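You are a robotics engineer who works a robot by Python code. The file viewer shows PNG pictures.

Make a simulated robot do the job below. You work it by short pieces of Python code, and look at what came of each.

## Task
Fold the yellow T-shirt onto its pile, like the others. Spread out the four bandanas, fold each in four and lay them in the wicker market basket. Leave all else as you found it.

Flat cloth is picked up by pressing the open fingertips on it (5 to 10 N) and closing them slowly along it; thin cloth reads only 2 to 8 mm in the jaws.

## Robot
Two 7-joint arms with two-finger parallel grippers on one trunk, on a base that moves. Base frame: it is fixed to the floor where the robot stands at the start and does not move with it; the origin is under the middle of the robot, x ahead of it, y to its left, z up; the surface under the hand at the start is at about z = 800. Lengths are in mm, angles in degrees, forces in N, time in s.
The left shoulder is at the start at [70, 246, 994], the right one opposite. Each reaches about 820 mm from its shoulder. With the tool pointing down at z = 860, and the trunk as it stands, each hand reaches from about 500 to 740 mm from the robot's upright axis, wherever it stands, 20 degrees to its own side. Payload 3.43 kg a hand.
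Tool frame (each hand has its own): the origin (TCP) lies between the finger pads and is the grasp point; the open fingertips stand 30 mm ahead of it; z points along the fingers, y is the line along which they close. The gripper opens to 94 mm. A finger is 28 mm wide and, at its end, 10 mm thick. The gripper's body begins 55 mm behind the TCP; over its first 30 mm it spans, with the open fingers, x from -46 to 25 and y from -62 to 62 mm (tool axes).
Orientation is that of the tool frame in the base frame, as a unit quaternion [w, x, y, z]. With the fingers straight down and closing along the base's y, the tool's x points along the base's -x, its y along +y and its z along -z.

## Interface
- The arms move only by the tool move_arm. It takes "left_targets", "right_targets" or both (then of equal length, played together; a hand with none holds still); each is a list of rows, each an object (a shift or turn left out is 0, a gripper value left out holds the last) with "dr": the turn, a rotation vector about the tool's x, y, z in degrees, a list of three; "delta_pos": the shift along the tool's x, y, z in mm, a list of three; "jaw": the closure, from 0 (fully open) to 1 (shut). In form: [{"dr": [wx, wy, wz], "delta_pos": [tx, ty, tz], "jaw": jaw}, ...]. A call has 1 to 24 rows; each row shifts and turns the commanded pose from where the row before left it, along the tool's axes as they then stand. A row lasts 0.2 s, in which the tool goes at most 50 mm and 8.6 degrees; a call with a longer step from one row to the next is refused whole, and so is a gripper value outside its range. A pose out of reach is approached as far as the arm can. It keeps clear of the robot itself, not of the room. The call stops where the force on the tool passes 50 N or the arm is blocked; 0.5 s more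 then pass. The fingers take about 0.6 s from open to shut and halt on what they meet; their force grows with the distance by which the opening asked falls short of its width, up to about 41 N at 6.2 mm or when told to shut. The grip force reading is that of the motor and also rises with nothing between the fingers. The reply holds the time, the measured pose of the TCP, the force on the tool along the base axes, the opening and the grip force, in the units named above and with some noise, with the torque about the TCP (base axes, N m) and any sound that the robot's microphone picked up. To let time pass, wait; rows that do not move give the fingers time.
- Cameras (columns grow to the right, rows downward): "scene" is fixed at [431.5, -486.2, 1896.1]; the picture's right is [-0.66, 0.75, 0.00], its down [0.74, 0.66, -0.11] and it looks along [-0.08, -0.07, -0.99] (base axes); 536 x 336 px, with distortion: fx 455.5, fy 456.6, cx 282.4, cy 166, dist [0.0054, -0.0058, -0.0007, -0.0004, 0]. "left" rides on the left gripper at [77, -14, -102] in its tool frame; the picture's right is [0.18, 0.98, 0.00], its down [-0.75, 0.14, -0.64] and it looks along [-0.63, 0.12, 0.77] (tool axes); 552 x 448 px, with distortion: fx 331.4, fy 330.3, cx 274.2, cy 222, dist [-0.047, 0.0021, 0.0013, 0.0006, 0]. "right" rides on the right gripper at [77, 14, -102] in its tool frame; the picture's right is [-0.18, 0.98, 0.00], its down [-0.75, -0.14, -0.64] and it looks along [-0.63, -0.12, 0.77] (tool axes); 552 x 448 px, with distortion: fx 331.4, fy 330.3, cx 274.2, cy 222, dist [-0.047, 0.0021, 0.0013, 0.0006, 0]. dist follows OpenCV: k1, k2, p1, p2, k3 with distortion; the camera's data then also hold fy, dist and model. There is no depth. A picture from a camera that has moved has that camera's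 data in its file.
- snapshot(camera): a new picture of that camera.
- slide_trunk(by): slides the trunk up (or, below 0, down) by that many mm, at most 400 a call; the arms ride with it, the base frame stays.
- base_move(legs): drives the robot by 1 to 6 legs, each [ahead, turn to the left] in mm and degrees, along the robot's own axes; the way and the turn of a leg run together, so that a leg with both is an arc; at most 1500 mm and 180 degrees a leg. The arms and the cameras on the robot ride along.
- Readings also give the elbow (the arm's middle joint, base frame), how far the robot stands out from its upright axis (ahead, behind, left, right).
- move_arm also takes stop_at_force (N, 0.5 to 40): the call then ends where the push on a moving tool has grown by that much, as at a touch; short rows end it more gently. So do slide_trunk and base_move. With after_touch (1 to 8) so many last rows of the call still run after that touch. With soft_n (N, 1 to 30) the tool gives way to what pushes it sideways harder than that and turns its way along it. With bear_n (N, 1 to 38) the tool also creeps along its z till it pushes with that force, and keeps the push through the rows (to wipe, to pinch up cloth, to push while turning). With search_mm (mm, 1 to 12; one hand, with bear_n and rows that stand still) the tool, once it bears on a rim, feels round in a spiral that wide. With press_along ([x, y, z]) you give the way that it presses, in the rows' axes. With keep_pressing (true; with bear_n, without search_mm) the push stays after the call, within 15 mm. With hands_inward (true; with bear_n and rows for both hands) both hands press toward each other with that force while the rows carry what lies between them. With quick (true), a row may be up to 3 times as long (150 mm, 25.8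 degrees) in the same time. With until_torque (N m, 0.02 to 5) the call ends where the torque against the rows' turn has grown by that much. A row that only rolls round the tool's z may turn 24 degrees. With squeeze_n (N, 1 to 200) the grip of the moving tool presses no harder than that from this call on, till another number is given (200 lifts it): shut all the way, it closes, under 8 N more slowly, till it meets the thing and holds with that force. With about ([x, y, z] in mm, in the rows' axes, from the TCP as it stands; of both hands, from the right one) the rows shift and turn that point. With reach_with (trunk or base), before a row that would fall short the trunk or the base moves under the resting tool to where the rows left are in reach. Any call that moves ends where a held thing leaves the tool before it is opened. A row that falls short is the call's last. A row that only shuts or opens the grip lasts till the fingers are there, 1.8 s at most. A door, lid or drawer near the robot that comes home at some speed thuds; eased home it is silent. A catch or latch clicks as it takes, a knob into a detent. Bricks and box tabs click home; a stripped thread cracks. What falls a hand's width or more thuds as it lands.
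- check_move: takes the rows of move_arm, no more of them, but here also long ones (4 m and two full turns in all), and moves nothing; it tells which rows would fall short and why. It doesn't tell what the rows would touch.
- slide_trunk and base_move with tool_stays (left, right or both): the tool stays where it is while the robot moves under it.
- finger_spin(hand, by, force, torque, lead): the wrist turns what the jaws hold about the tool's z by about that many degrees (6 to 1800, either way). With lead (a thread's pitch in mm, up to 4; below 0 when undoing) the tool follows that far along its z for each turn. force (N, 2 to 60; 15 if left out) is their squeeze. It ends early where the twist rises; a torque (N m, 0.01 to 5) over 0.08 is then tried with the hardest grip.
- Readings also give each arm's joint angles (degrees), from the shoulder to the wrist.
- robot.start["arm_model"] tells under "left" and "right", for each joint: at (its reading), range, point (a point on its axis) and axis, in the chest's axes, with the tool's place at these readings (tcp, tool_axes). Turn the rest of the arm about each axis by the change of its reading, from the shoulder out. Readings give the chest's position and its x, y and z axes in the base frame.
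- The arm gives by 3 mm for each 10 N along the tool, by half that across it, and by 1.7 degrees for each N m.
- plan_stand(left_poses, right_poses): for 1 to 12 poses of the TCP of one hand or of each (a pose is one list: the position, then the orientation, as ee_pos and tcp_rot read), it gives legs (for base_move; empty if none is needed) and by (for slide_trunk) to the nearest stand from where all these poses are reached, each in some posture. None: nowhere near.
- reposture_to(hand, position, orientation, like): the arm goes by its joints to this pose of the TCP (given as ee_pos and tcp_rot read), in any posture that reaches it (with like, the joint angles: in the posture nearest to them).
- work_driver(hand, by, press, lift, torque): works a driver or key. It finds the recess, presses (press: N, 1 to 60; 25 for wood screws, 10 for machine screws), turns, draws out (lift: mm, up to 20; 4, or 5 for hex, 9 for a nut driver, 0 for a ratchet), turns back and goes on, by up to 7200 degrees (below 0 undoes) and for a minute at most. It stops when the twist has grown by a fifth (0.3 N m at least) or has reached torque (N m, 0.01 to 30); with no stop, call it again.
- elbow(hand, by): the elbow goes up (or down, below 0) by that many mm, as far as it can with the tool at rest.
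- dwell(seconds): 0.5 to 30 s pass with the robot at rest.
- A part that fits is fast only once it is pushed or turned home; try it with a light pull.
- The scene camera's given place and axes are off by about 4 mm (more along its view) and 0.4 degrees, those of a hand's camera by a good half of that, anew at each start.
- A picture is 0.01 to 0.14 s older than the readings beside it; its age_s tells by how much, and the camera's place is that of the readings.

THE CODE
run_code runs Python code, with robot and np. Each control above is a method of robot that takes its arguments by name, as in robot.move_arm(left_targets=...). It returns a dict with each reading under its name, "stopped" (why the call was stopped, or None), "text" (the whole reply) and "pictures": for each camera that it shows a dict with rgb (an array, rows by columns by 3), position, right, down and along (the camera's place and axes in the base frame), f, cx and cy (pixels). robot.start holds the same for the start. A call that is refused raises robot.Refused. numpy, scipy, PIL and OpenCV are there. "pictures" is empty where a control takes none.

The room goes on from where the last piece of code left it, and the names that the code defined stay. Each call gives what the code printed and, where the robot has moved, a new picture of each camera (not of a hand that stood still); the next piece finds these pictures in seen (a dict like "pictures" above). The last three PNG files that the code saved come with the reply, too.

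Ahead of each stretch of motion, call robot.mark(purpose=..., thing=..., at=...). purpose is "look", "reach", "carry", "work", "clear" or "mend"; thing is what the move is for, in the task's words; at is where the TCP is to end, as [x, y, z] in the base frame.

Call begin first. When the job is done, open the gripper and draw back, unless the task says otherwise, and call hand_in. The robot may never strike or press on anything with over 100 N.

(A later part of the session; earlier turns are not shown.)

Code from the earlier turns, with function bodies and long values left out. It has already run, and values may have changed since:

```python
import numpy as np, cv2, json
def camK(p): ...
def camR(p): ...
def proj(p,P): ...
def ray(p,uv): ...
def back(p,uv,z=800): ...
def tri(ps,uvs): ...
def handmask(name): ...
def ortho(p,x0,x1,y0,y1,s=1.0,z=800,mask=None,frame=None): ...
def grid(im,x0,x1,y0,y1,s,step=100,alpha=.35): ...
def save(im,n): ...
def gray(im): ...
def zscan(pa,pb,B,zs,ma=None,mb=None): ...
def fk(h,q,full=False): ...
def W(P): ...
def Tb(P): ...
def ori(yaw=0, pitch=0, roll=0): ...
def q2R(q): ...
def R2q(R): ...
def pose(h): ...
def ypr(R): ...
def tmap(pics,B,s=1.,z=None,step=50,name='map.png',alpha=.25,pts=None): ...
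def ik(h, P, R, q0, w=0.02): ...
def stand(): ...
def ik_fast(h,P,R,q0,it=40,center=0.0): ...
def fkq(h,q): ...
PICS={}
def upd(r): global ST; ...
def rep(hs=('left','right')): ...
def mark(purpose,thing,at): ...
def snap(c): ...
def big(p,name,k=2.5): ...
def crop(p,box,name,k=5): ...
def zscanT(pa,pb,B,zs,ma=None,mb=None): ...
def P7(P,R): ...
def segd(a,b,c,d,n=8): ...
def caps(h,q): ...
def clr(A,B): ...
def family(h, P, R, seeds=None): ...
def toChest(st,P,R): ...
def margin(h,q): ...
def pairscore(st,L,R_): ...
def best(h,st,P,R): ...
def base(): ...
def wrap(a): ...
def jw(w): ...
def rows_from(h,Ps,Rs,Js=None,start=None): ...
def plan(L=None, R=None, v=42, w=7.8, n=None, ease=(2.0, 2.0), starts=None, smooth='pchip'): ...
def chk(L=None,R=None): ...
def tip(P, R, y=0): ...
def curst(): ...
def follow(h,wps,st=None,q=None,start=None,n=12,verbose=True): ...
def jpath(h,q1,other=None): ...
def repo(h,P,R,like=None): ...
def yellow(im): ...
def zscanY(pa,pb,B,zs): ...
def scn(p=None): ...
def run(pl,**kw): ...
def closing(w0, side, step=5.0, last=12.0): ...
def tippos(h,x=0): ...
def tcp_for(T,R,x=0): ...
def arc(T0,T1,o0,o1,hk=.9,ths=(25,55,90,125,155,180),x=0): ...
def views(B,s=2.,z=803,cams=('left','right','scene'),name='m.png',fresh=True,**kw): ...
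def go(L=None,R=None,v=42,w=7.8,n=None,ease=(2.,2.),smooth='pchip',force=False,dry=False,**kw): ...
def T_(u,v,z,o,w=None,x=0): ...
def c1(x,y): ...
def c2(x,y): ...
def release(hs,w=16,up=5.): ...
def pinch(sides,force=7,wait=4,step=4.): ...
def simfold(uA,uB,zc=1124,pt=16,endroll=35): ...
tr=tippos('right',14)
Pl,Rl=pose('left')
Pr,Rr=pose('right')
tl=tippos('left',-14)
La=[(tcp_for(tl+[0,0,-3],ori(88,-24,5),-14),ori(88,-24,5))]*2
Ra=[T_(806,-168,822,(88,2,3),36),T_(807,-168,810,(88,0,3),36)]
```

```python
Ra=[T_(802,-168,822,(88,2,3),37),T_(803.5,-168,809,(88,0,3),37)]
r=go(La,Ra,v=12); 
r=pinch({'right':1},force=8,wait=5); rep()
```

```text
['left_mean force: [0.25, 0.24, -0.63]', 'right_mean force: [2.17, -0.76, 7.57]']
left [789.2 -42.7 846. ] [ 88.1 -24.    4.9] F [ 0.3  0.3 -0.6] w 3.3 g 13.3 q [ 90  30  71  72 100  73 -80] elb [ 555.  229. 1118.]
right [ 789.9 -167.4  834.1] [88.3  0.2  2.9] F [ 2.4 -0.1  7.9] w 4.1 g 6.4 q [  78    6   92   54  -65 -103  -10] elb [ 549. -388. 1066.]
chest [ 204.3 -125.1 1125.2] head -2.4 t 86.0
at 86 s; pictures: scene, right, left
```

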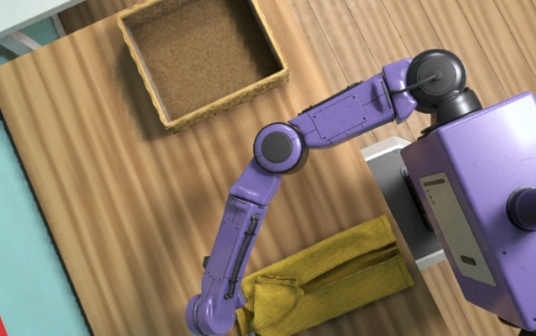

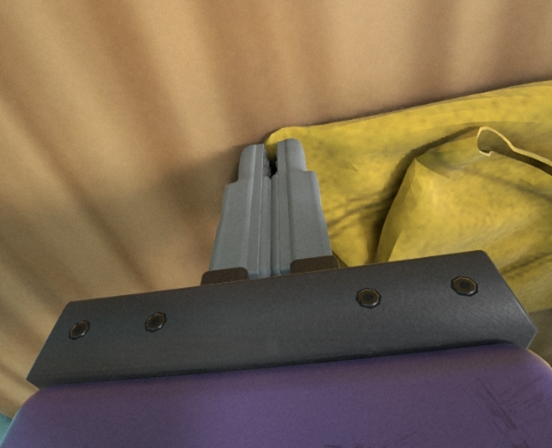

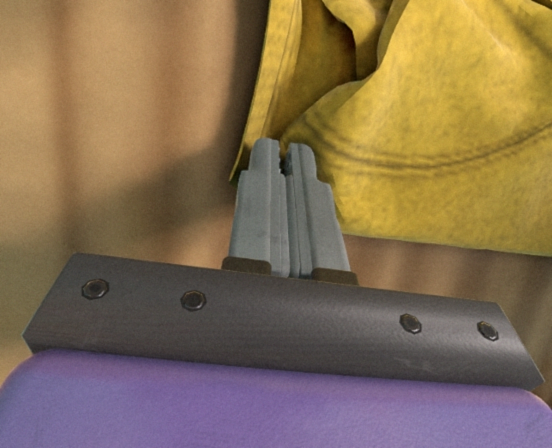

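```python
tr=tippos('right'); tl=tippos('left')
r=run({'left':[{'jaw':jw(14)},{}]})
La=[T_(tl[0]+2,tl[1],838,(88,-16,4),24),T_(803,-50,835,(88,-4,3),37),T_(803,-50,824,(88,0,3),37)]
Ra=[T_(tr[0],tr[1],810,(88,8,3)),T_(tr[0],tr[1],813,(88,20,3)),T_(tr[0],tr[1],814,(88,24,3))]
r=go(La,Ra,v=15,w=6); rep()
views((740,860,-140,0),5,cams=('left',),step=20,z=806)
```

```text
['left_mean force: [0.28, 0.33, -0.61]', 'right_mean force: [2.23, -0.79, 7.64]']
left [805.8 -50.4 853.6] [87.9  0.1  3.2] F [-0.2  0.2  0.5] w 36.3 g 0.1 q [ 98  14  60  63  89  85 -72] elb [ 573.  153. 1152.]
right [ 788.6 -179.5  838. ] [87.8 23.8  3.3] F [ 0.3  0.6 -1.5] w 3.7 g 4.9 q [ 71  20 102  66 -63 -87 -24] elb [ 529. -458. 1038.]
chest [ 205.1 -125.2 1125.5] head -2.5 t 93.2
at 93 s; pictures: scene, right, left, m.png
```

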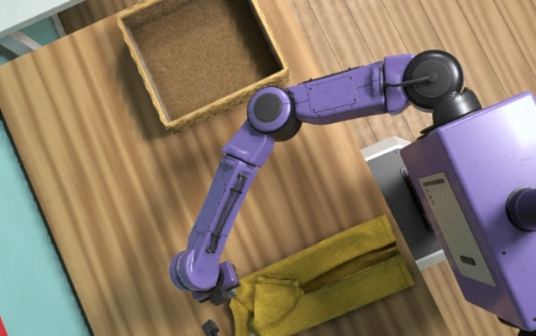

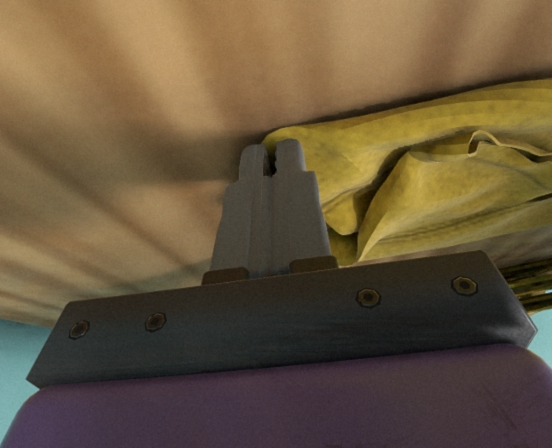

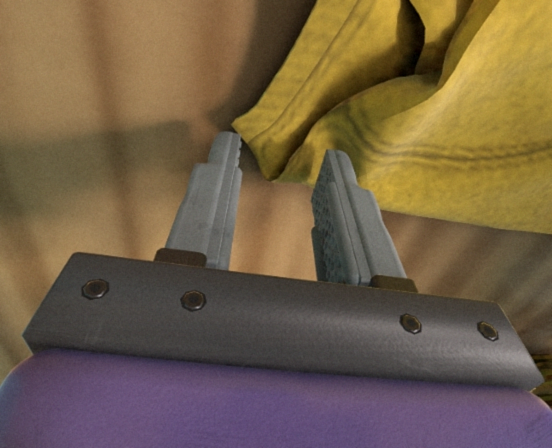

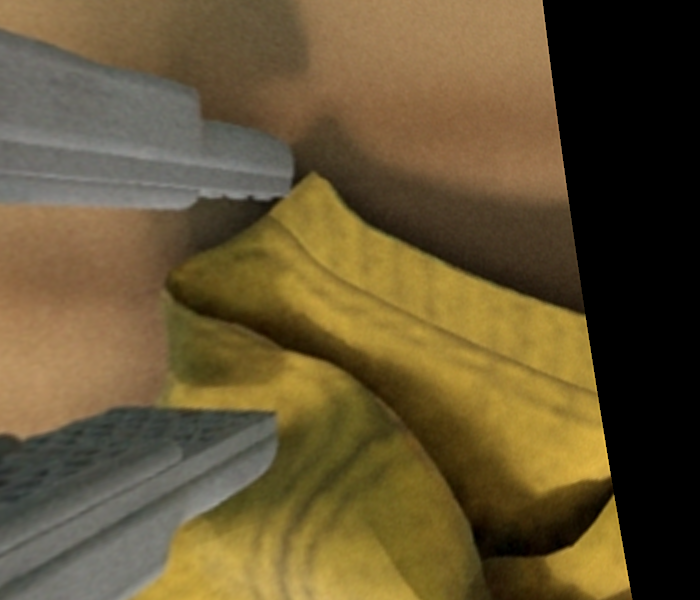

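```python
r=go([T_(805.5,-52,809,(88,0,3),43)],None,v=10,ease=(1,1))
r=pinch({'left':1},force=8,wait=5); rep()
```

```text
['left_mean force: [2.15, -0.9, 7.68]', 'right_mean force: [0.07, 0.98, -1.43]']
left [788.9 -52.1 833.8] [88.2 -0.5  2.9] F [ 2.5 -0.   7.9] w 4.1 g 10.6 q [ 97  17  60  68  88  81 -68] elb [ 572.  163. 1146.]
right [ 788.1 -179.6  838.1] [87.7 23.8  3.1] F [-0.2  0.8 -1.2] w 3.7 g 4.4 q [ 71  20 102  66 -63 -87 -24] elb [ 529. -458. 1038.]
chest [ 204.4 -125.4 1125.5] head -2.5 t 97.7
at 98 s; pictures: scene, left
```

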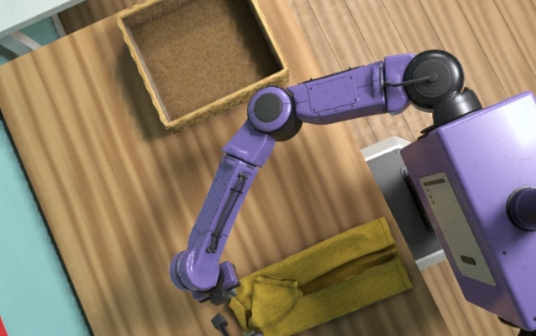

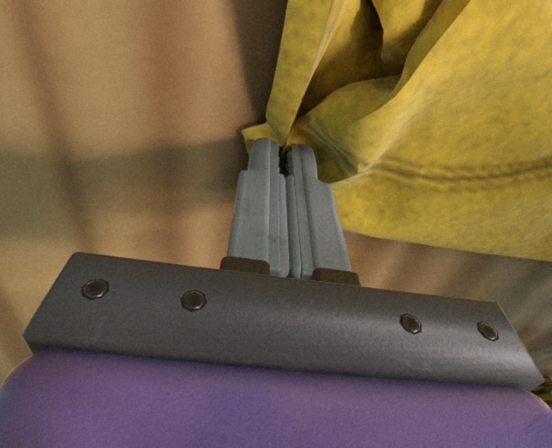

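```python
tmap([('scene',scn())],(340,880,-250,100),2,z=806,name='a.png')
tl=tippos('left'); tr=tippos('right'); print(tl,tr)
La=[T_(775,-51,850,(88,-8,0)),T_(735,-48,915,(88,-15,-6)),T_(690,-46,950,(88,-16,-10))]
Ra=[T_(774,-167,852,(88,20,0)),T_(733,-164,915,(88,17,-6)),T_(687,-162,950,(88,16,-10))]
mark('work','yellow T-shirt: fold the collar half onto the hem',[400,-25,850])
r=go(La,Ra,v=30,ease=(2,1)); rep()
```

```text
[787.363724   -52.26669851 803.83897104] [ 786.98116636 -167.43026871  810.69461825]
left [684.4 -37.4 974.9] [ 87.6 -15.9 -10.1] F [-0.5  0.4 -0.4] w 3.7 g 8.9 q [116  48  67 116  82  72 -44] elb [ 492.  304. 1208.]
right [ 681.3 -169.7  977.7] [ 87.9  16.  -10. ] F [-0.2  0.9 -1.5] w 2.2 g 41.1 q [ 87  35  99 109 -67 -95  14] elb [ 513. -525. 1115.]
chest [ 205.1 -125.1 1124.3] head -2.5 t 100.0
at 100 s; pictures: scene, right, left, a.png
```

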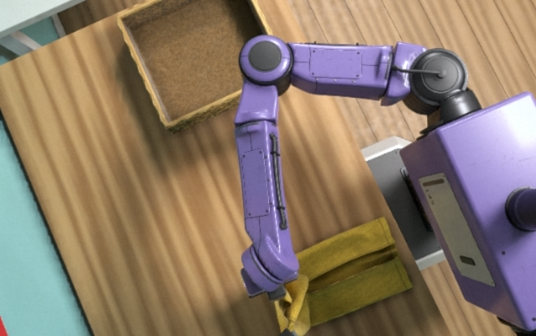

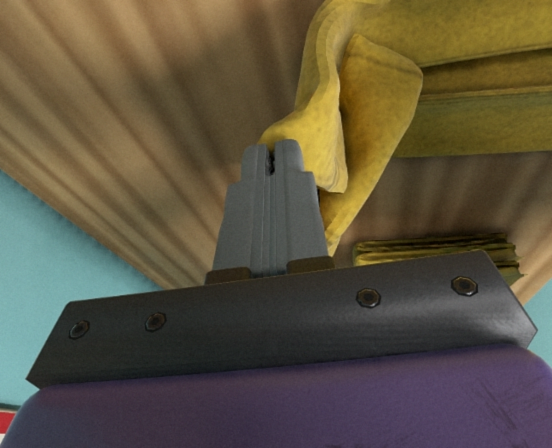

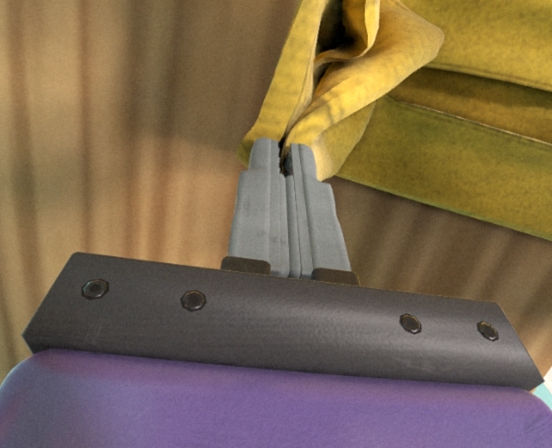

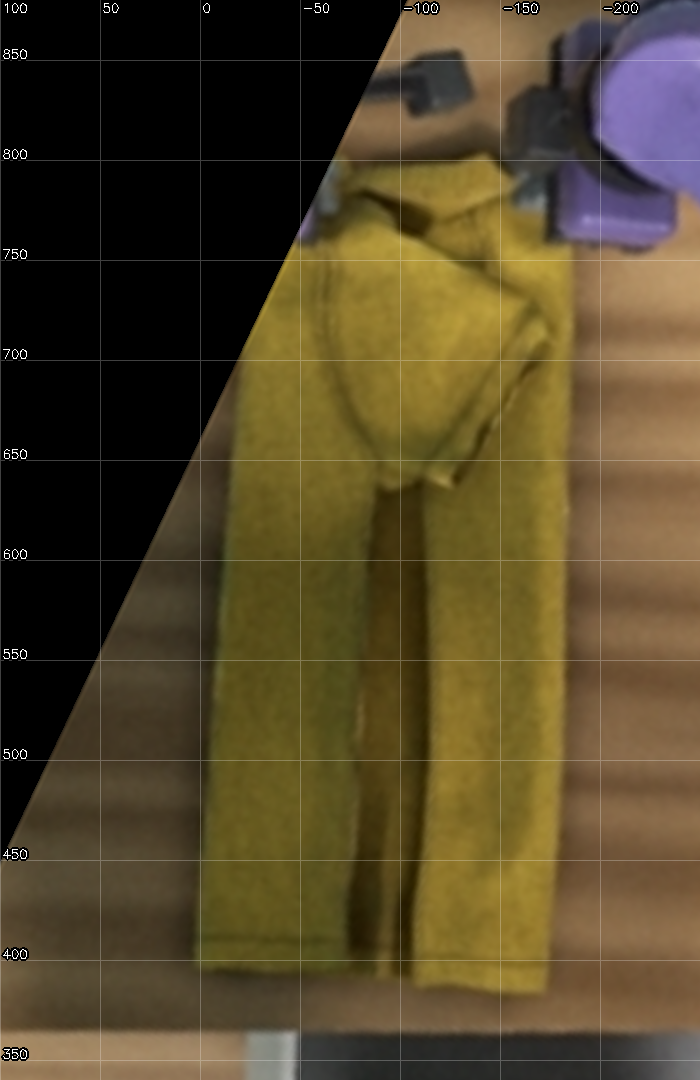

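```python
r=upd(robot.base_move(legs=[[-195,0]])); rep()
print(tippos('left'),tippos('right'))
La=[T_(455,-32,900,(86,-16,-22)),T_(425,-29,855,(86,-16,-32)),T_(417,-28,824,(86,-16,-38))]
Ra=[T_(450,-148,900,(86,16,-22)),T_(418,-145,855,(86,16,-32)),T_(409,-144,824,(86,16,-38))]
follow('left',La); follow('right',Ra); go(La,Ra,v=25,dry=True)
```

```text
left [486.9 -31.3 977.2] [ 87.2 -15.9 -10.2] F [-0.9  0.3 -1. ] w 3.7 g 9.2 q [116  48  67 116  82  72 -44] elb [ 301.  312. 1208.]
right [ 482.9 -163.6  980. ] [ 87.6  16.  -10.4] F [-1.1  0.6 -0.7] w 2.2 g 40.8 q [ 87  35  99 109 -67 -95  14] elb [ 317. -518. 1114.]
chest [   6.3 -116.2 1124.3] head -2.8 t 102.0
[491.84109914 -39.62125416 948.80952601] [ 488.63383016 -155.66842612  951.63248951]
left [444.32400043 -23.56774418 926.73798973] [115  54  60 133  56  63 -21] err 0.3 elbow [250. 465.  66.]
left [409.63032286 -20.89551135 879.45588453] [108  54  53 143  22  66   1] err 0.3 elbow [255. 468.  40.]
left [399.02969142 -20.21132581 846.7245366 ] [100  52  49 143   1  72  10] err 0.9 elbow [267. 460.  14.]
right [ 438.25435533 -154.86438172  926.73798973] [ 82  37  92 125 -92 -91  31] err 0.3 elbow [ 316. -397.  -33.]
right [ 401.65197269 -150.8865707   879.45588453] [  76   36   84  133 -114  -95   47] err 0.2 elbow [ 314. -392.  -64.]
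right [ 390.12060329 -149.21189178  846.7245366 ] [  71   34   78  133 -128  -98   54] err 0.1 elbow [ 311. -383.  -88.]
9 rows: every row is in reach
at 102 s; pictures: scene, right, left
```

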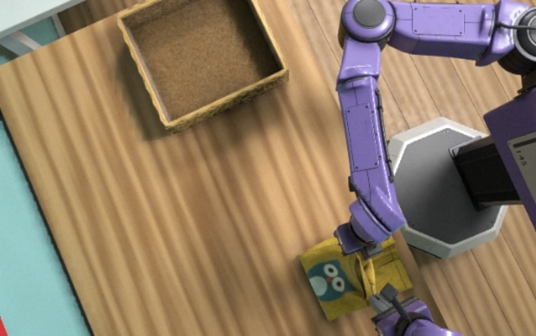

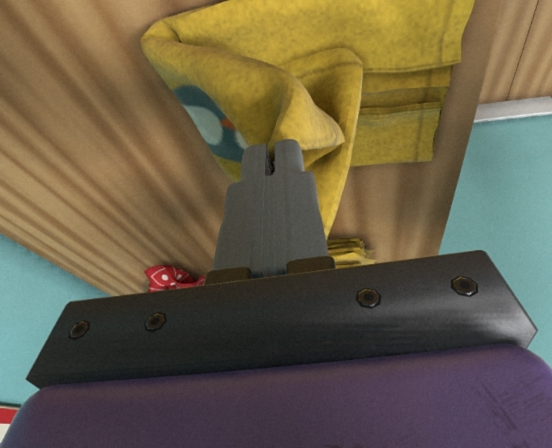

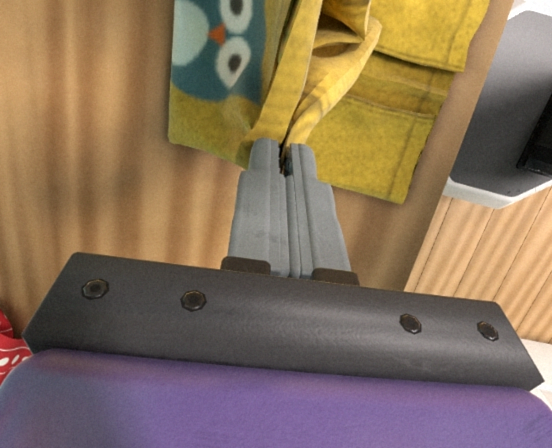

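```python
r=go(La,Ra,v=25); rep()
views((340,680,-250,100),1.7,z=815)
```

```text
left [402.4 -20.2 845.3] [ 86.  -16.1 -37.9] F [-0.8 -1.  -0.1] w 4.1 g 9.1 q [101  51  48 143   0  72  11] elb [ 303.  327. 1143.]
right [ 393.1 -148.9  845.1] [ 86.1  16.  -37.9] F [-1.5  0.7 -0.6] w 2.2 g 40.8 q [  72   34   77  133 -128  -98   54] elb [ 305. -513. 1037.]
chest [  11.1 -116.4 1124.6] head -2.8 t 105.3
at 106 s; pictures: scene, right, left, m.png
```

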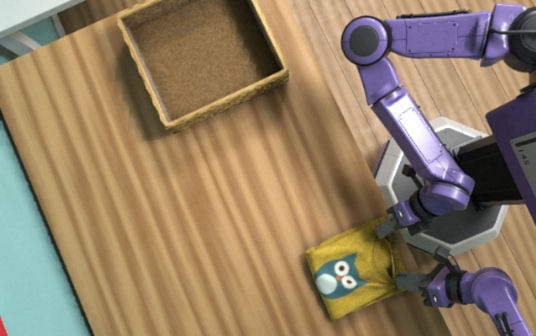

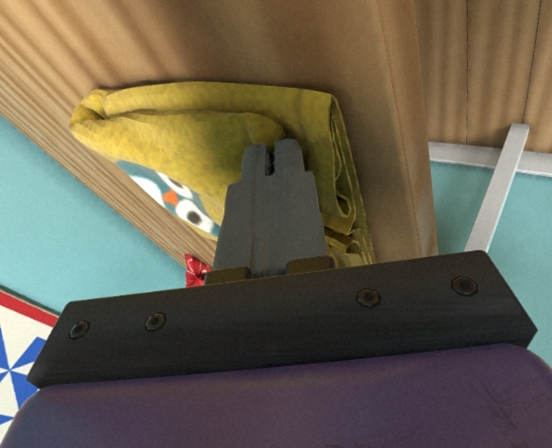

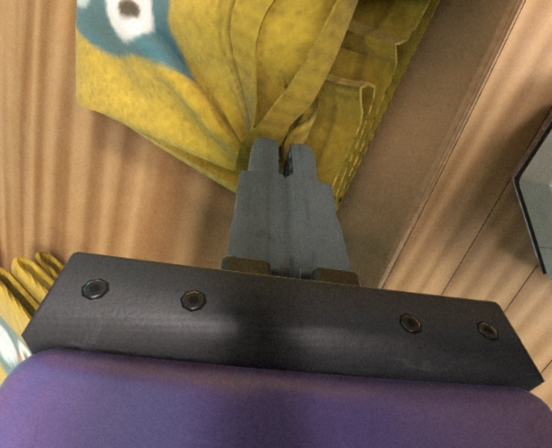

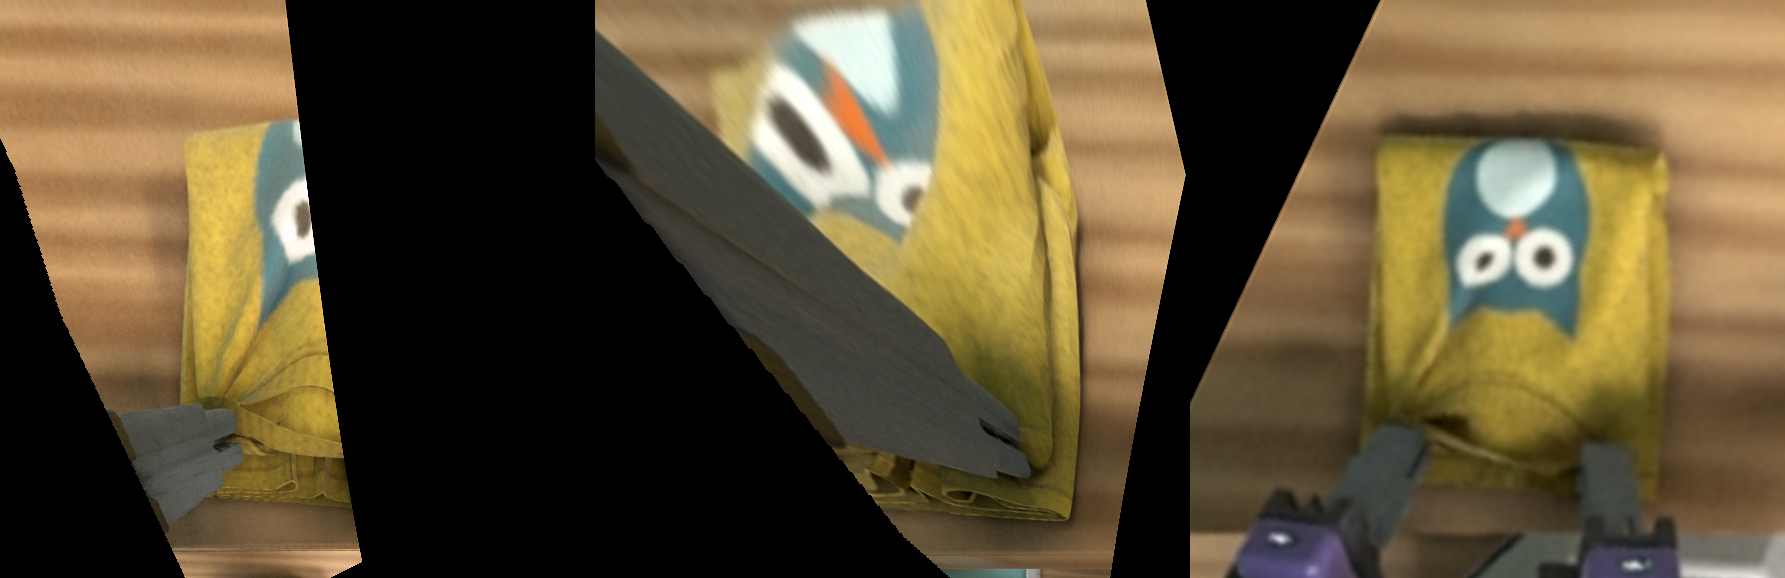

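```python
mark('clear','yellow T-shirt',[340,-17,852])
release(('left','right'),w=16,up=7)
r=upd(robot.base_move(legs=[[-60,0]])); rep()
views((330,680,-250,100),1.7,z=820)
```

```text
left [343.5 -16.7 850.9] [ 86.1 -16.  -37.8] F [-1.1 -0.5 -0.9] w 15.9 g 0.0 q [102  51  48 144   2  72  11] elb [ 240.  332. 1147.]
right [ 334.4 -145.5  851.5] [ 86.1  15.9 -37.6] F [-1.6  0.2 -1.3] w 16.3 g 0.0 q [  72   34   78  133 -126  -99   54] elb [ 246. -510. 1041.]
chest [ -47.9 -113.4 1124.5] head -2.7 t 108.4
at 108 s; pictures: scene, right, left, m.png
```

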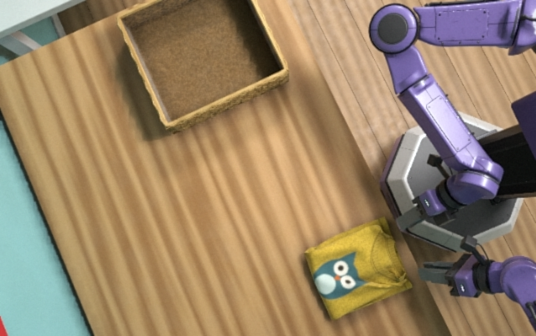

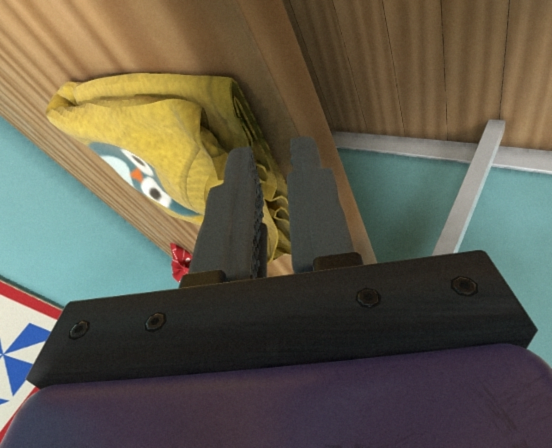

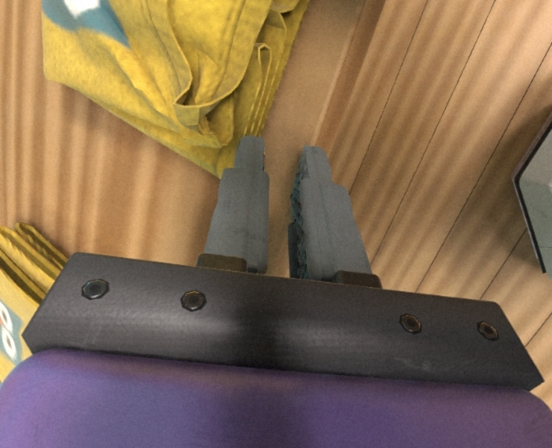

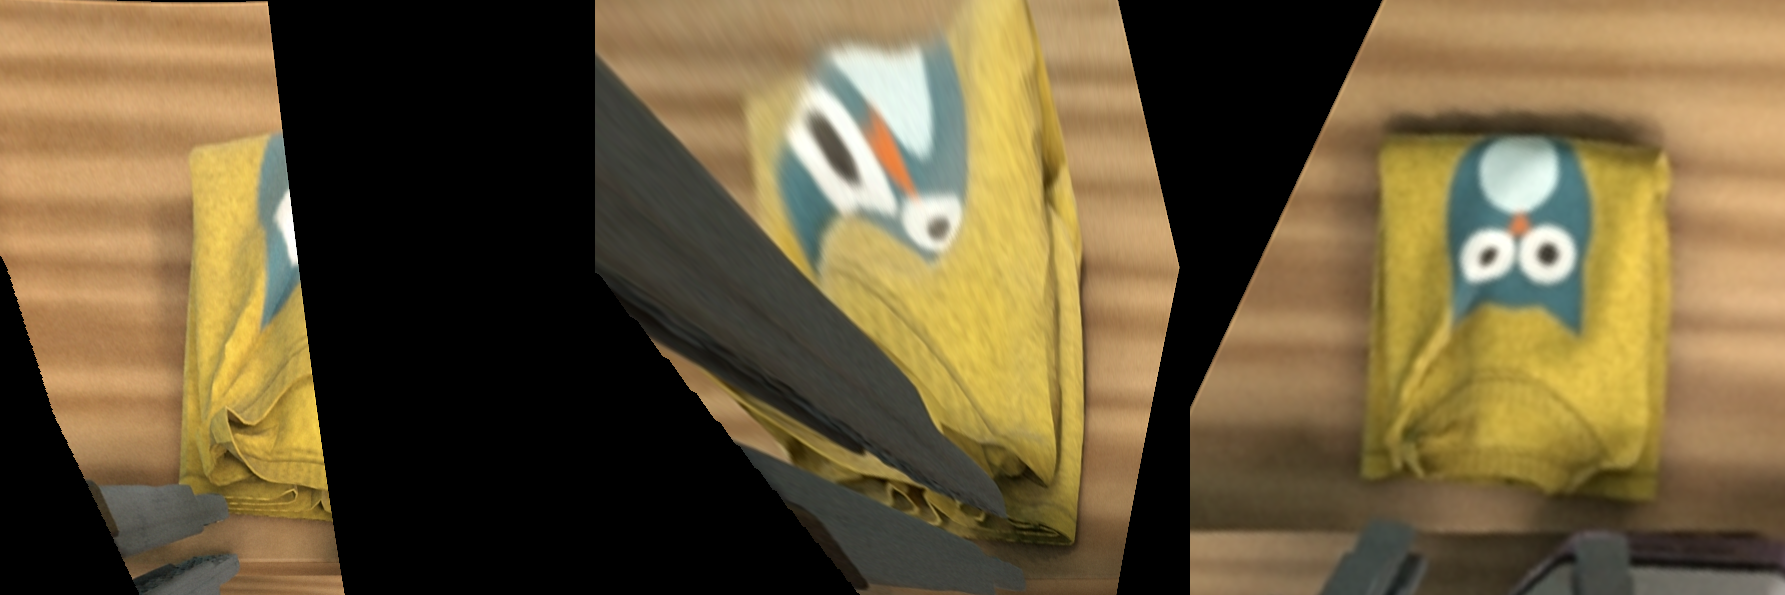

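```python
pr=PICS['right']; ps=scn(PICS['scene']); pl_=PICS['left']
crop(pr,(30,50,310,280),'a.png',5); crop(ps,(295,205,425,330),'b.png',8); crop(pl_,(20,0,330,200),'c.png',4)
```

```text
at 108 s; pictures: a.png, b.png, c.png
```

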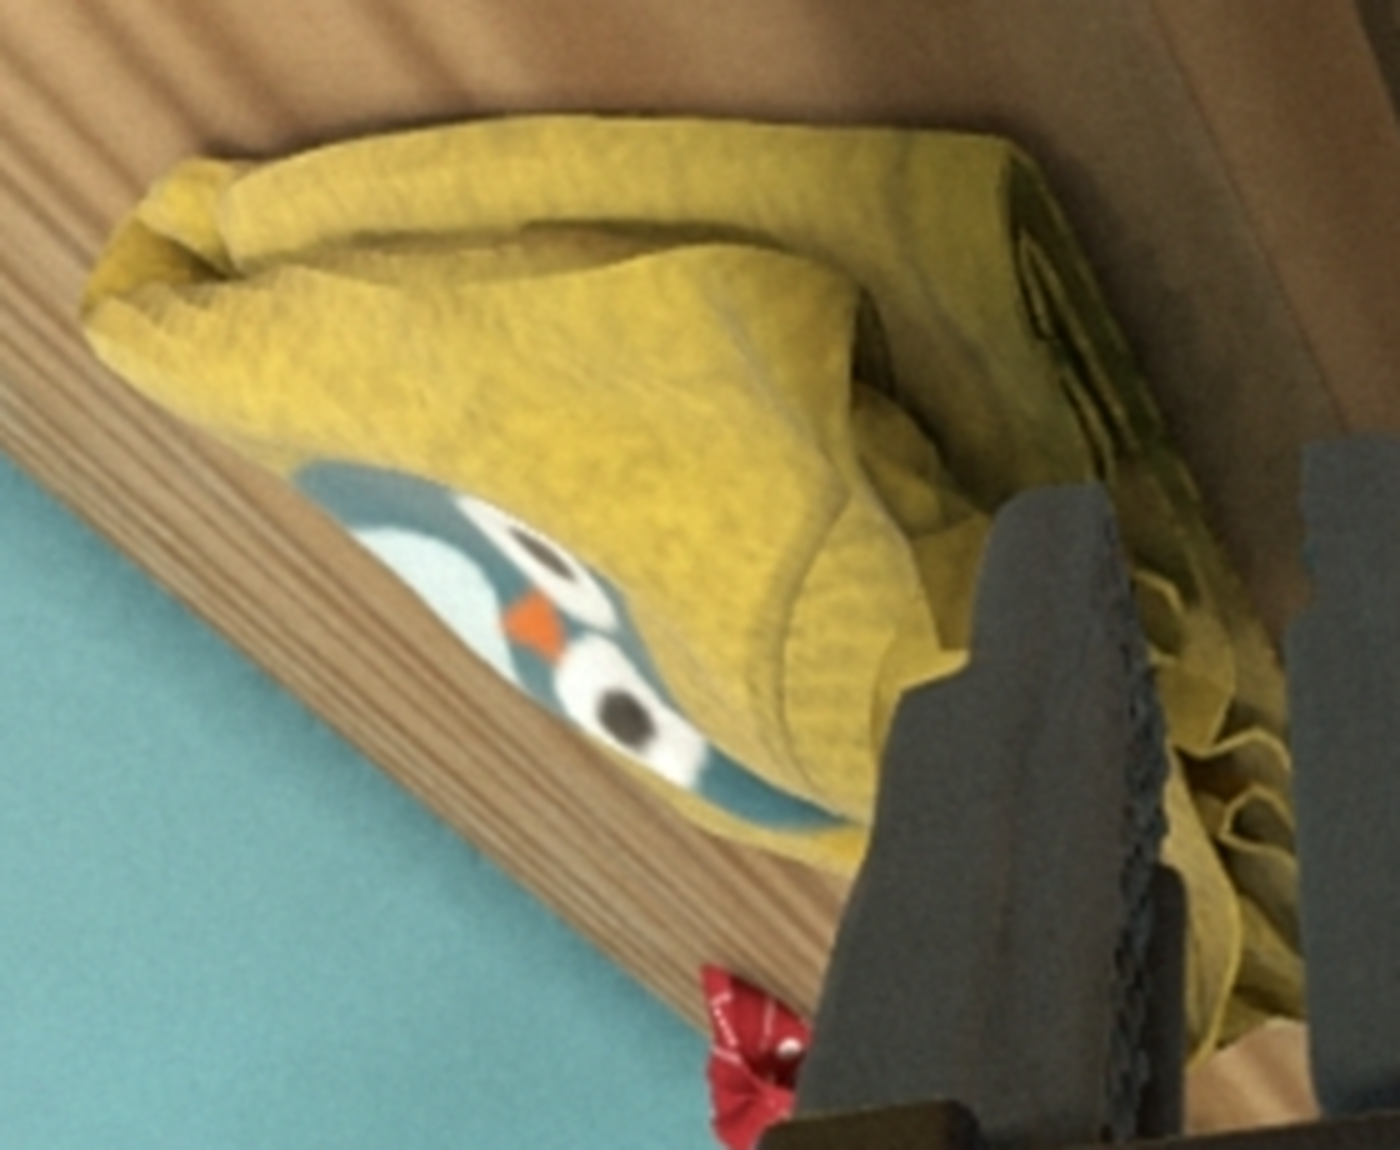

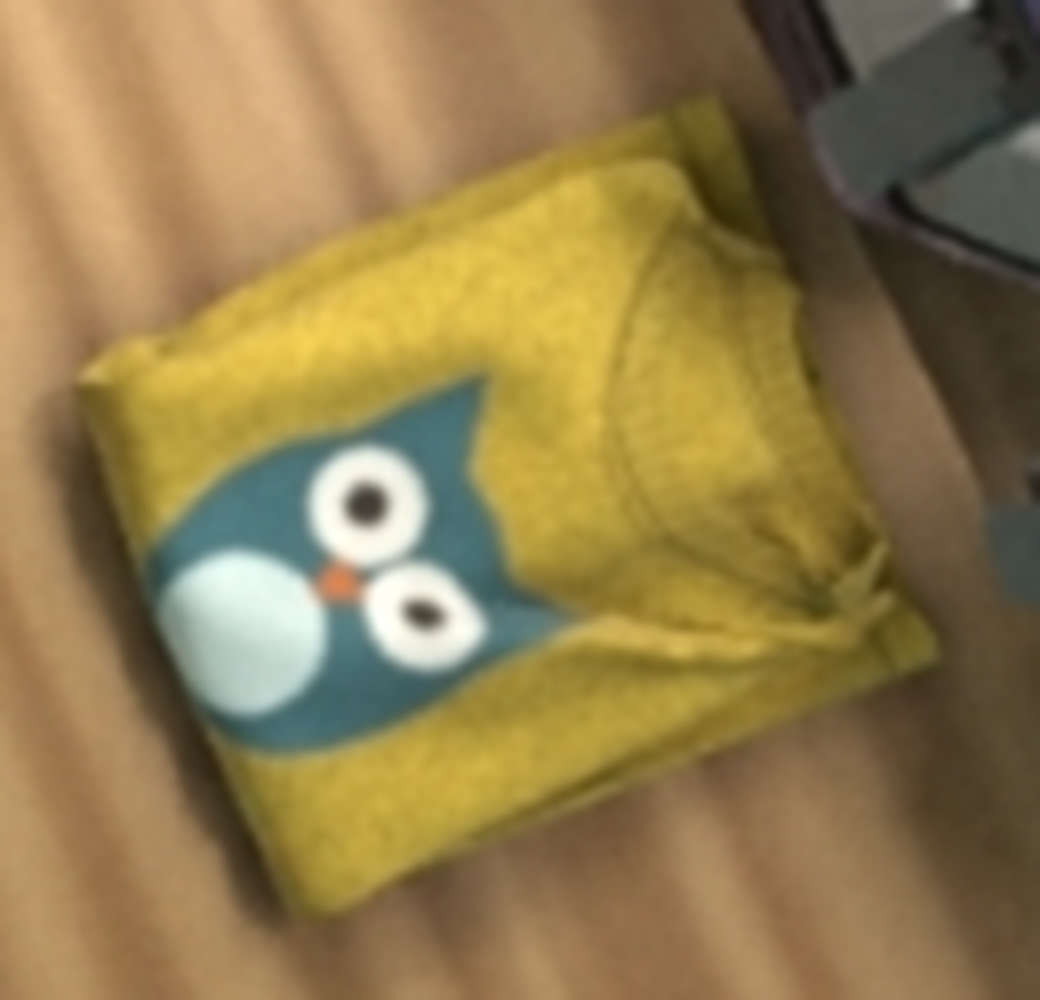

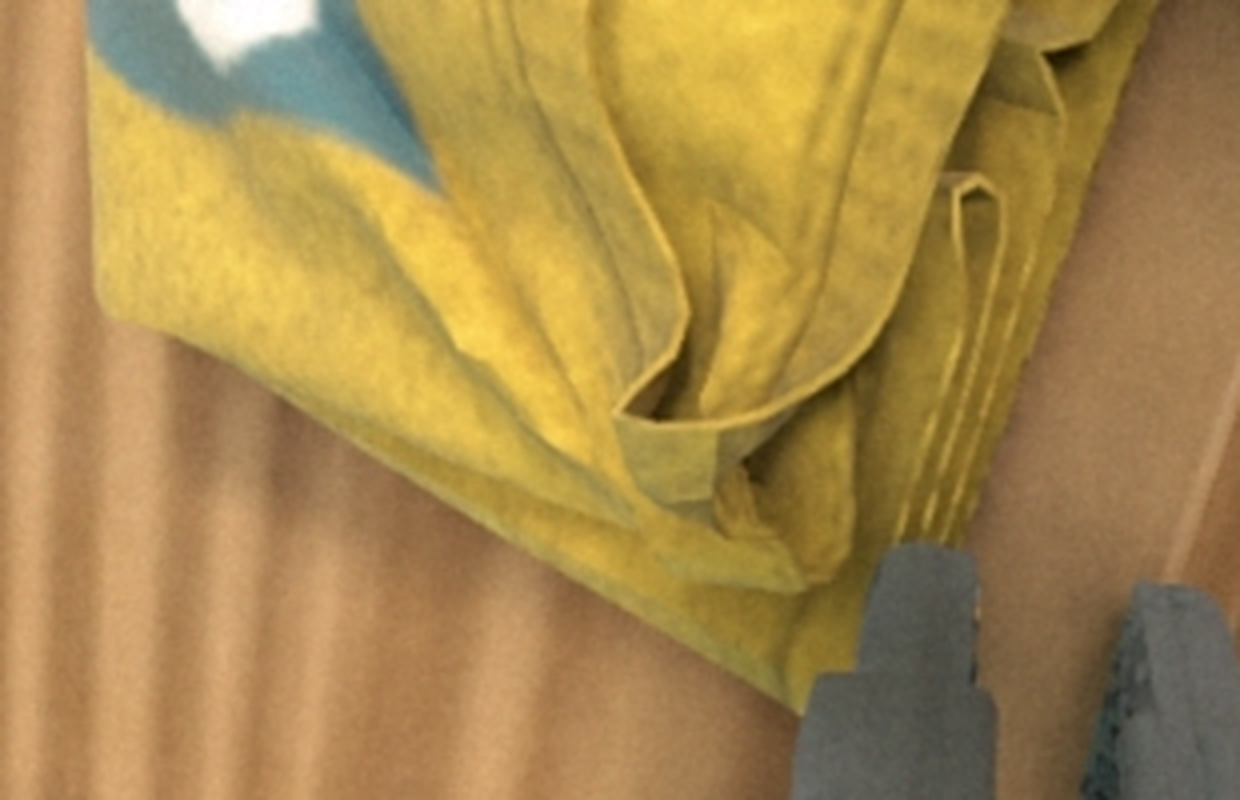

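```python
def cc(box,k,x,y): return (box[0]+x/k-.5+.5/k,box[1]+y/k-.5+.5/k)
bR=(30,50); bS=(295,205); bL=(20,0)
for nm,a,b in [('eye R',(540,552),(365,503)),('eye L',(627,717),(423,613)),('beak',(535,625),(340,583)),('ear L',(855,828),(583,622)),('fold R',(85,320),(82,383)),('hem R',(1012,140),(718,92)),('shoulder R',(858,285),(675,165))]:
    X,e=tri([pr,ps],[cc(bR,5,*a),cc(bS,8,*b)]); print(nm,Tb(X).round(),np.round(e,1))
for nm,a,b in [('ear L',(440,190),(583,622)),('collar tip L',(617,412),(840,605)),('shoulder L',(805,590),(895,598))]:
    X,e=tri([pl_,ps],[cc(bL,4,*a),cc(bS,8,*b)]); print(nm,Tb(X).round(),np.round(e,1))
print('table edge',Tb(back(pl_,[(383,0),(318,130)],800)).round(1),Tb(back(pr,[(262,0),(300,85)],800)).round(1))
```

```text
eye R [ 530. -111.  824.] [1. 1.]
eye L [530. -78. 834.] [0.9 0.9]
beak [547. -95. 830.] [1. 1.]
ear L [488. -54. 829.] [2. 2.]
fold R [ 589. -174.  837.] [4.5 4.5]
hem R [ 382. -171.  804.] [0.2 0.2]
shoulder R [ 405. -160.  814.] [1.1 1.1]
ear L [488. -54. 819.] [0.1 0.1]
collar tip L [422. -34. 837.] [3.2 3.2]
shoulder L [403. -20. 816.] [0.1 0.1]
table edge [[ 350.1 -106.   800. ]
 [ 358.8  -45.3  800. ]] [[ 348.8 -199.5  800. ]
 [ 347.  -163.4  800. ]]
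at 108 s; pictures: none, as the robot has not moved
```

```python
La=[T_(400,-28,870,(88,-14,-30),6),T_(485,-30,850,(88,-12,-15),0),T_(495,-30,818,(88,-12,-12),0)]
Ra=[T_(395,-145,870,(88,14,-30),6),T_(480,-148,850,(88,12,-15),0),T_(488,-148,818,(88,12,-12),0)]
mark('reach','folded yellow T-shirt',La[-1][0])
r=go(La,Ra,v=30); rep()
mark('carry','folded yellow T-shirt: slide to the table edge',La[-1][0]+[-78,0,-5])
def wrows(h,d,n):
    P,R=pose(h); return [{'delta_pos':[float(x) for x in R.T@np.array(d,float)/n]} for _ in range(n)]
r=run({'left':[{}]*5,'right':[{}]*5},bear_n=4); rep(); print(tippos('left',-14),tippos('right',14))
r=run({'left':wrows('left',[-77,2,0],7),'right':wrows('right',[-66,2,0],7)},bear_n=3); rep()
views((280,640,-250,100),1.7,z=810)
```

```text
left [488.4 -23.8 847.3] [ 88.  -12.1 -12.1] F [-0.4 -0.2  0. ] w 0.0 g 31.4 q [103  38  59 101  74  58 -40] elb [ 282.  275. 1163.]
right [ 480.6 -154.2  846.9] [ 87.9  12.2 -12.1] F [-0.9  0.3  0.3] w 0.0 g 31.7 q [ 77  27  90  93 -85 -82   3] elb [ 268. -479. 1063.]
chest [ -48.9 -113.3 1124.2] head -2.7 t 110.7
['left_mean force: [-0.75, -0.27, 0.63]', 'right_mean force: [-0.42, 0.57, 0.71]']
left [488.5 -24.3 842.8] [ 88.  -12.1 -12.1] F [-0.9 -0.8  1.3] w 0.0 g 32.5 q [102  37  59 101  74  57 -40] elb [ 283.  273. 1161.]
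right [ 481.8 -152.8  842.9] [ 87.9  12.1 -12.2] F [-1.4  0.6  1.5] w 0.0 g 31.7 q [ 77  26  90  93 -86 -82   2] elb [ 270. -476. 1062.]
chest [ -49.4 -113.4 1124.3] head -2.7 t 112.0
[495.06497044 -16.97656802 811.18741515] [ 487.83414343 -160.60358585  811.29253047]
left [414.1 -24.7 839.7] [ 87.8 -12.1 -12.8] F [ 2.7 -0.3 10.4] w 0.0 g 32.2 q [105  43  56 118  62  57 -25] elb [ 266.  297. 1169.]
right [ 418.  -150.1  840.2] [ 88.   12.  -12.7] F [ 2.5 -0.1  9.8] w 0.0 g 31.2 q [ 78  31  85 107 -90 -81  14] elb [ 261. -499. 1069.]
chest [ -50.2 -113.6 1124.4] head -2.7 t 114.0
at 115 s; pictures: scene, right, left, m.png
```

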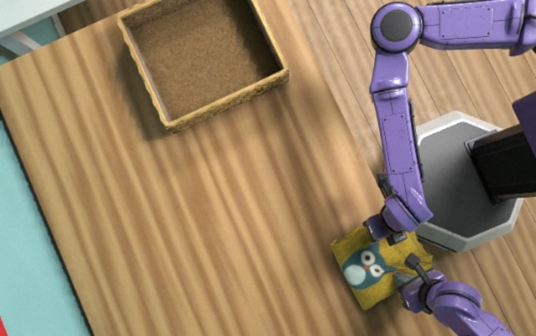

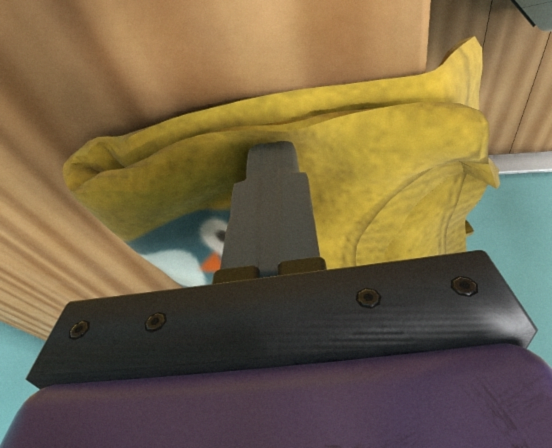

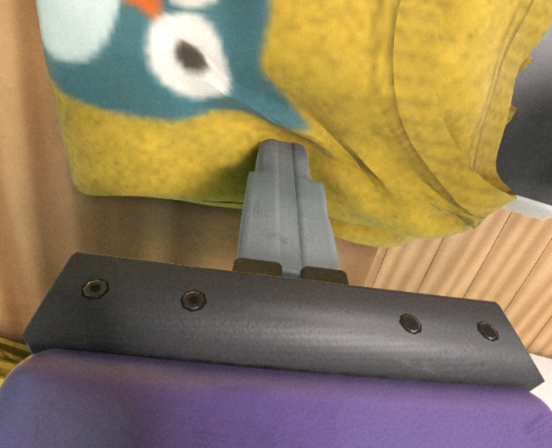

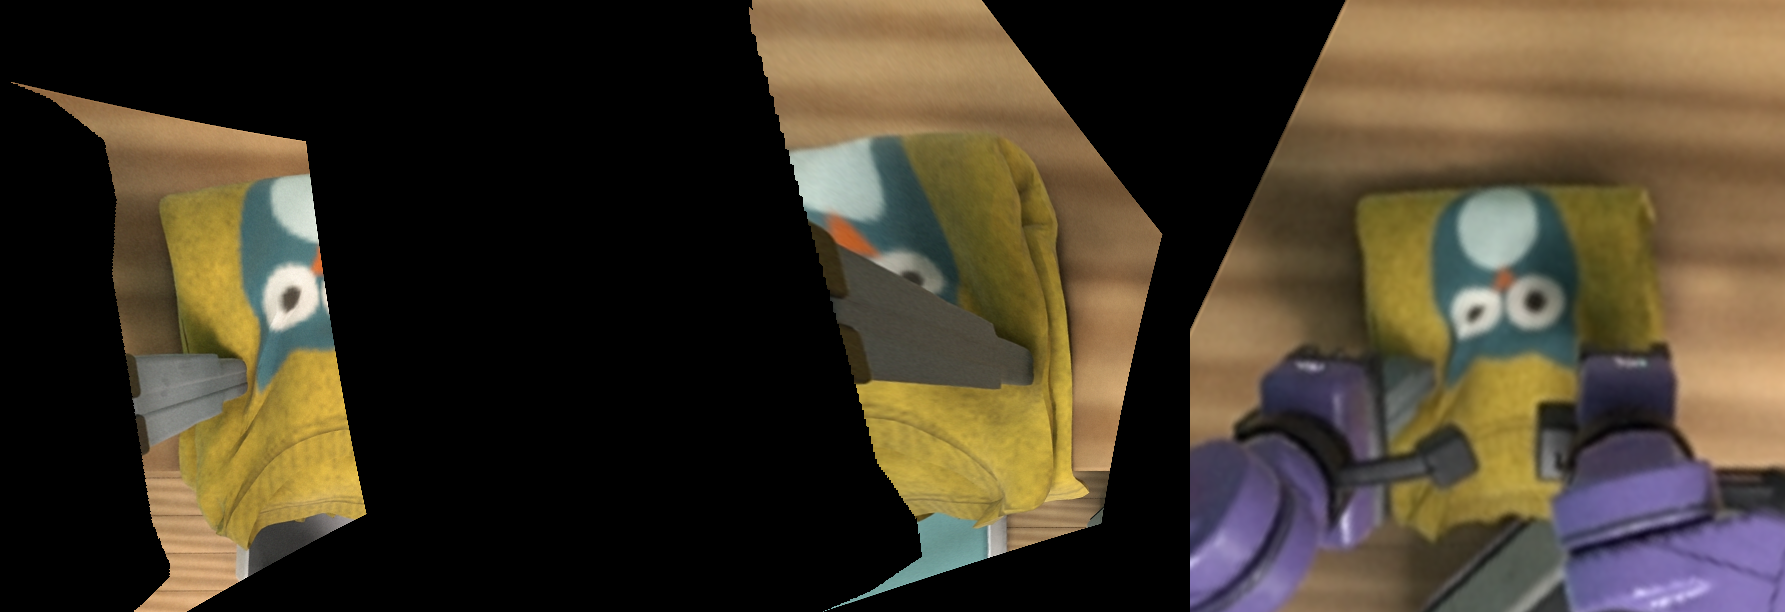

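```python
La=[T_(410,-32,850,(88,-14,-18),20),T_(330,-36,860,(90,-16,-48),60),T_(290,-40,815,(90,-16,-70),80),T_(298,-40,793,(90,-16,-78),80)]
Ra=[T_(412,-147,850,(88,14,-18),20),T_(330,-148,860,(90,16,-48),60),T_(290,-150,815,(90,16,-70),80),T_(298,-150,793,(90,16,-78),80)]
for x in La: print(x[0].round(), x[1][:,2].round(2), x[1][:,1].round(2))
follow('left',La); follow('right',Ra); go(La,Ra,v=35,dry=True)
```

```text
[401. -25. 878.] [ 0.3  -0.24 -0.92] [-0.95 -0.04 -0.3 ]
[308. -30. 879.] [ 0.74 -0.18 -0.64] [-0.67 -0.2  -0.71]
[262. -37. 825.] [ 0.94 -0.09 -0.33] [-0.34 -0.26 -0.9 ]
[269. -38. 799.] [ 0.98 -0.06 -0.2 ] [-0.21 -0.27 -0.94]
left [400.97602926 -24.7782268  877.6841822 ] [110  47  56 126  56  59 -19] err 0.0 elbow [277. 442.  59.]
left [307.70565524 -30.46687827 879.29628864] [ 96  34  52 143 -16 104  14] err 34.7 elbow [325. 387.   8.]
left [261.80922138 -37.17179416 824.86312589] [ 95 -10  30 138 -54 163  17] err 33.1 elbow [354. 184.  -3.]
left [268.65557198 -38.28075314 798.99572634] [ 93 -22  23 128 -44 163  29] err 8.9 elbow [335. 127. -15.]
right [ 402.49424577 -153.57470095  877.6841822 ] [ 82  35  86 117 -93 -83  21] err 0.0 elbow [ 321. -389.  -39.]
right [ 307.70565524 -153.53312173  879.29628864] [  74   34   73  141 -133 -109   63] err 0.0 elbow [ 313. -384.  -80.]
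right [ 261.80922138 -152.82820584  824.86312589] [  55   25   59  131 -160 -137   83] err 0.0 elbow [ 284. -345. -171.]
right [ 268.65557198 -151.71924686  798.99572634] [  53   21   55  122 -163 -142   92] err 0.1 elbow [ 283. -325. -182.]
11 rows: left hand would fall short: row 5, 6, 7, 8, 9 (row 5: joint 4 at its end (1 is at the shoulder); short by 10.0 mm and 3.0 degrees; another posture of the arm reaches the last pose; with reach_with the robot looks for a place from which the rows are in reach)
right hand would fall short: row 8, 9, 10, 11 (row 8: the arm would meet the robot's body; short by 26.0 mm and 7.0 degrees; another posture of the arm reaches the last pose; with reach_with the robot looks for a place from which the rows are in reach)
at 115 s; pictures: scene
```

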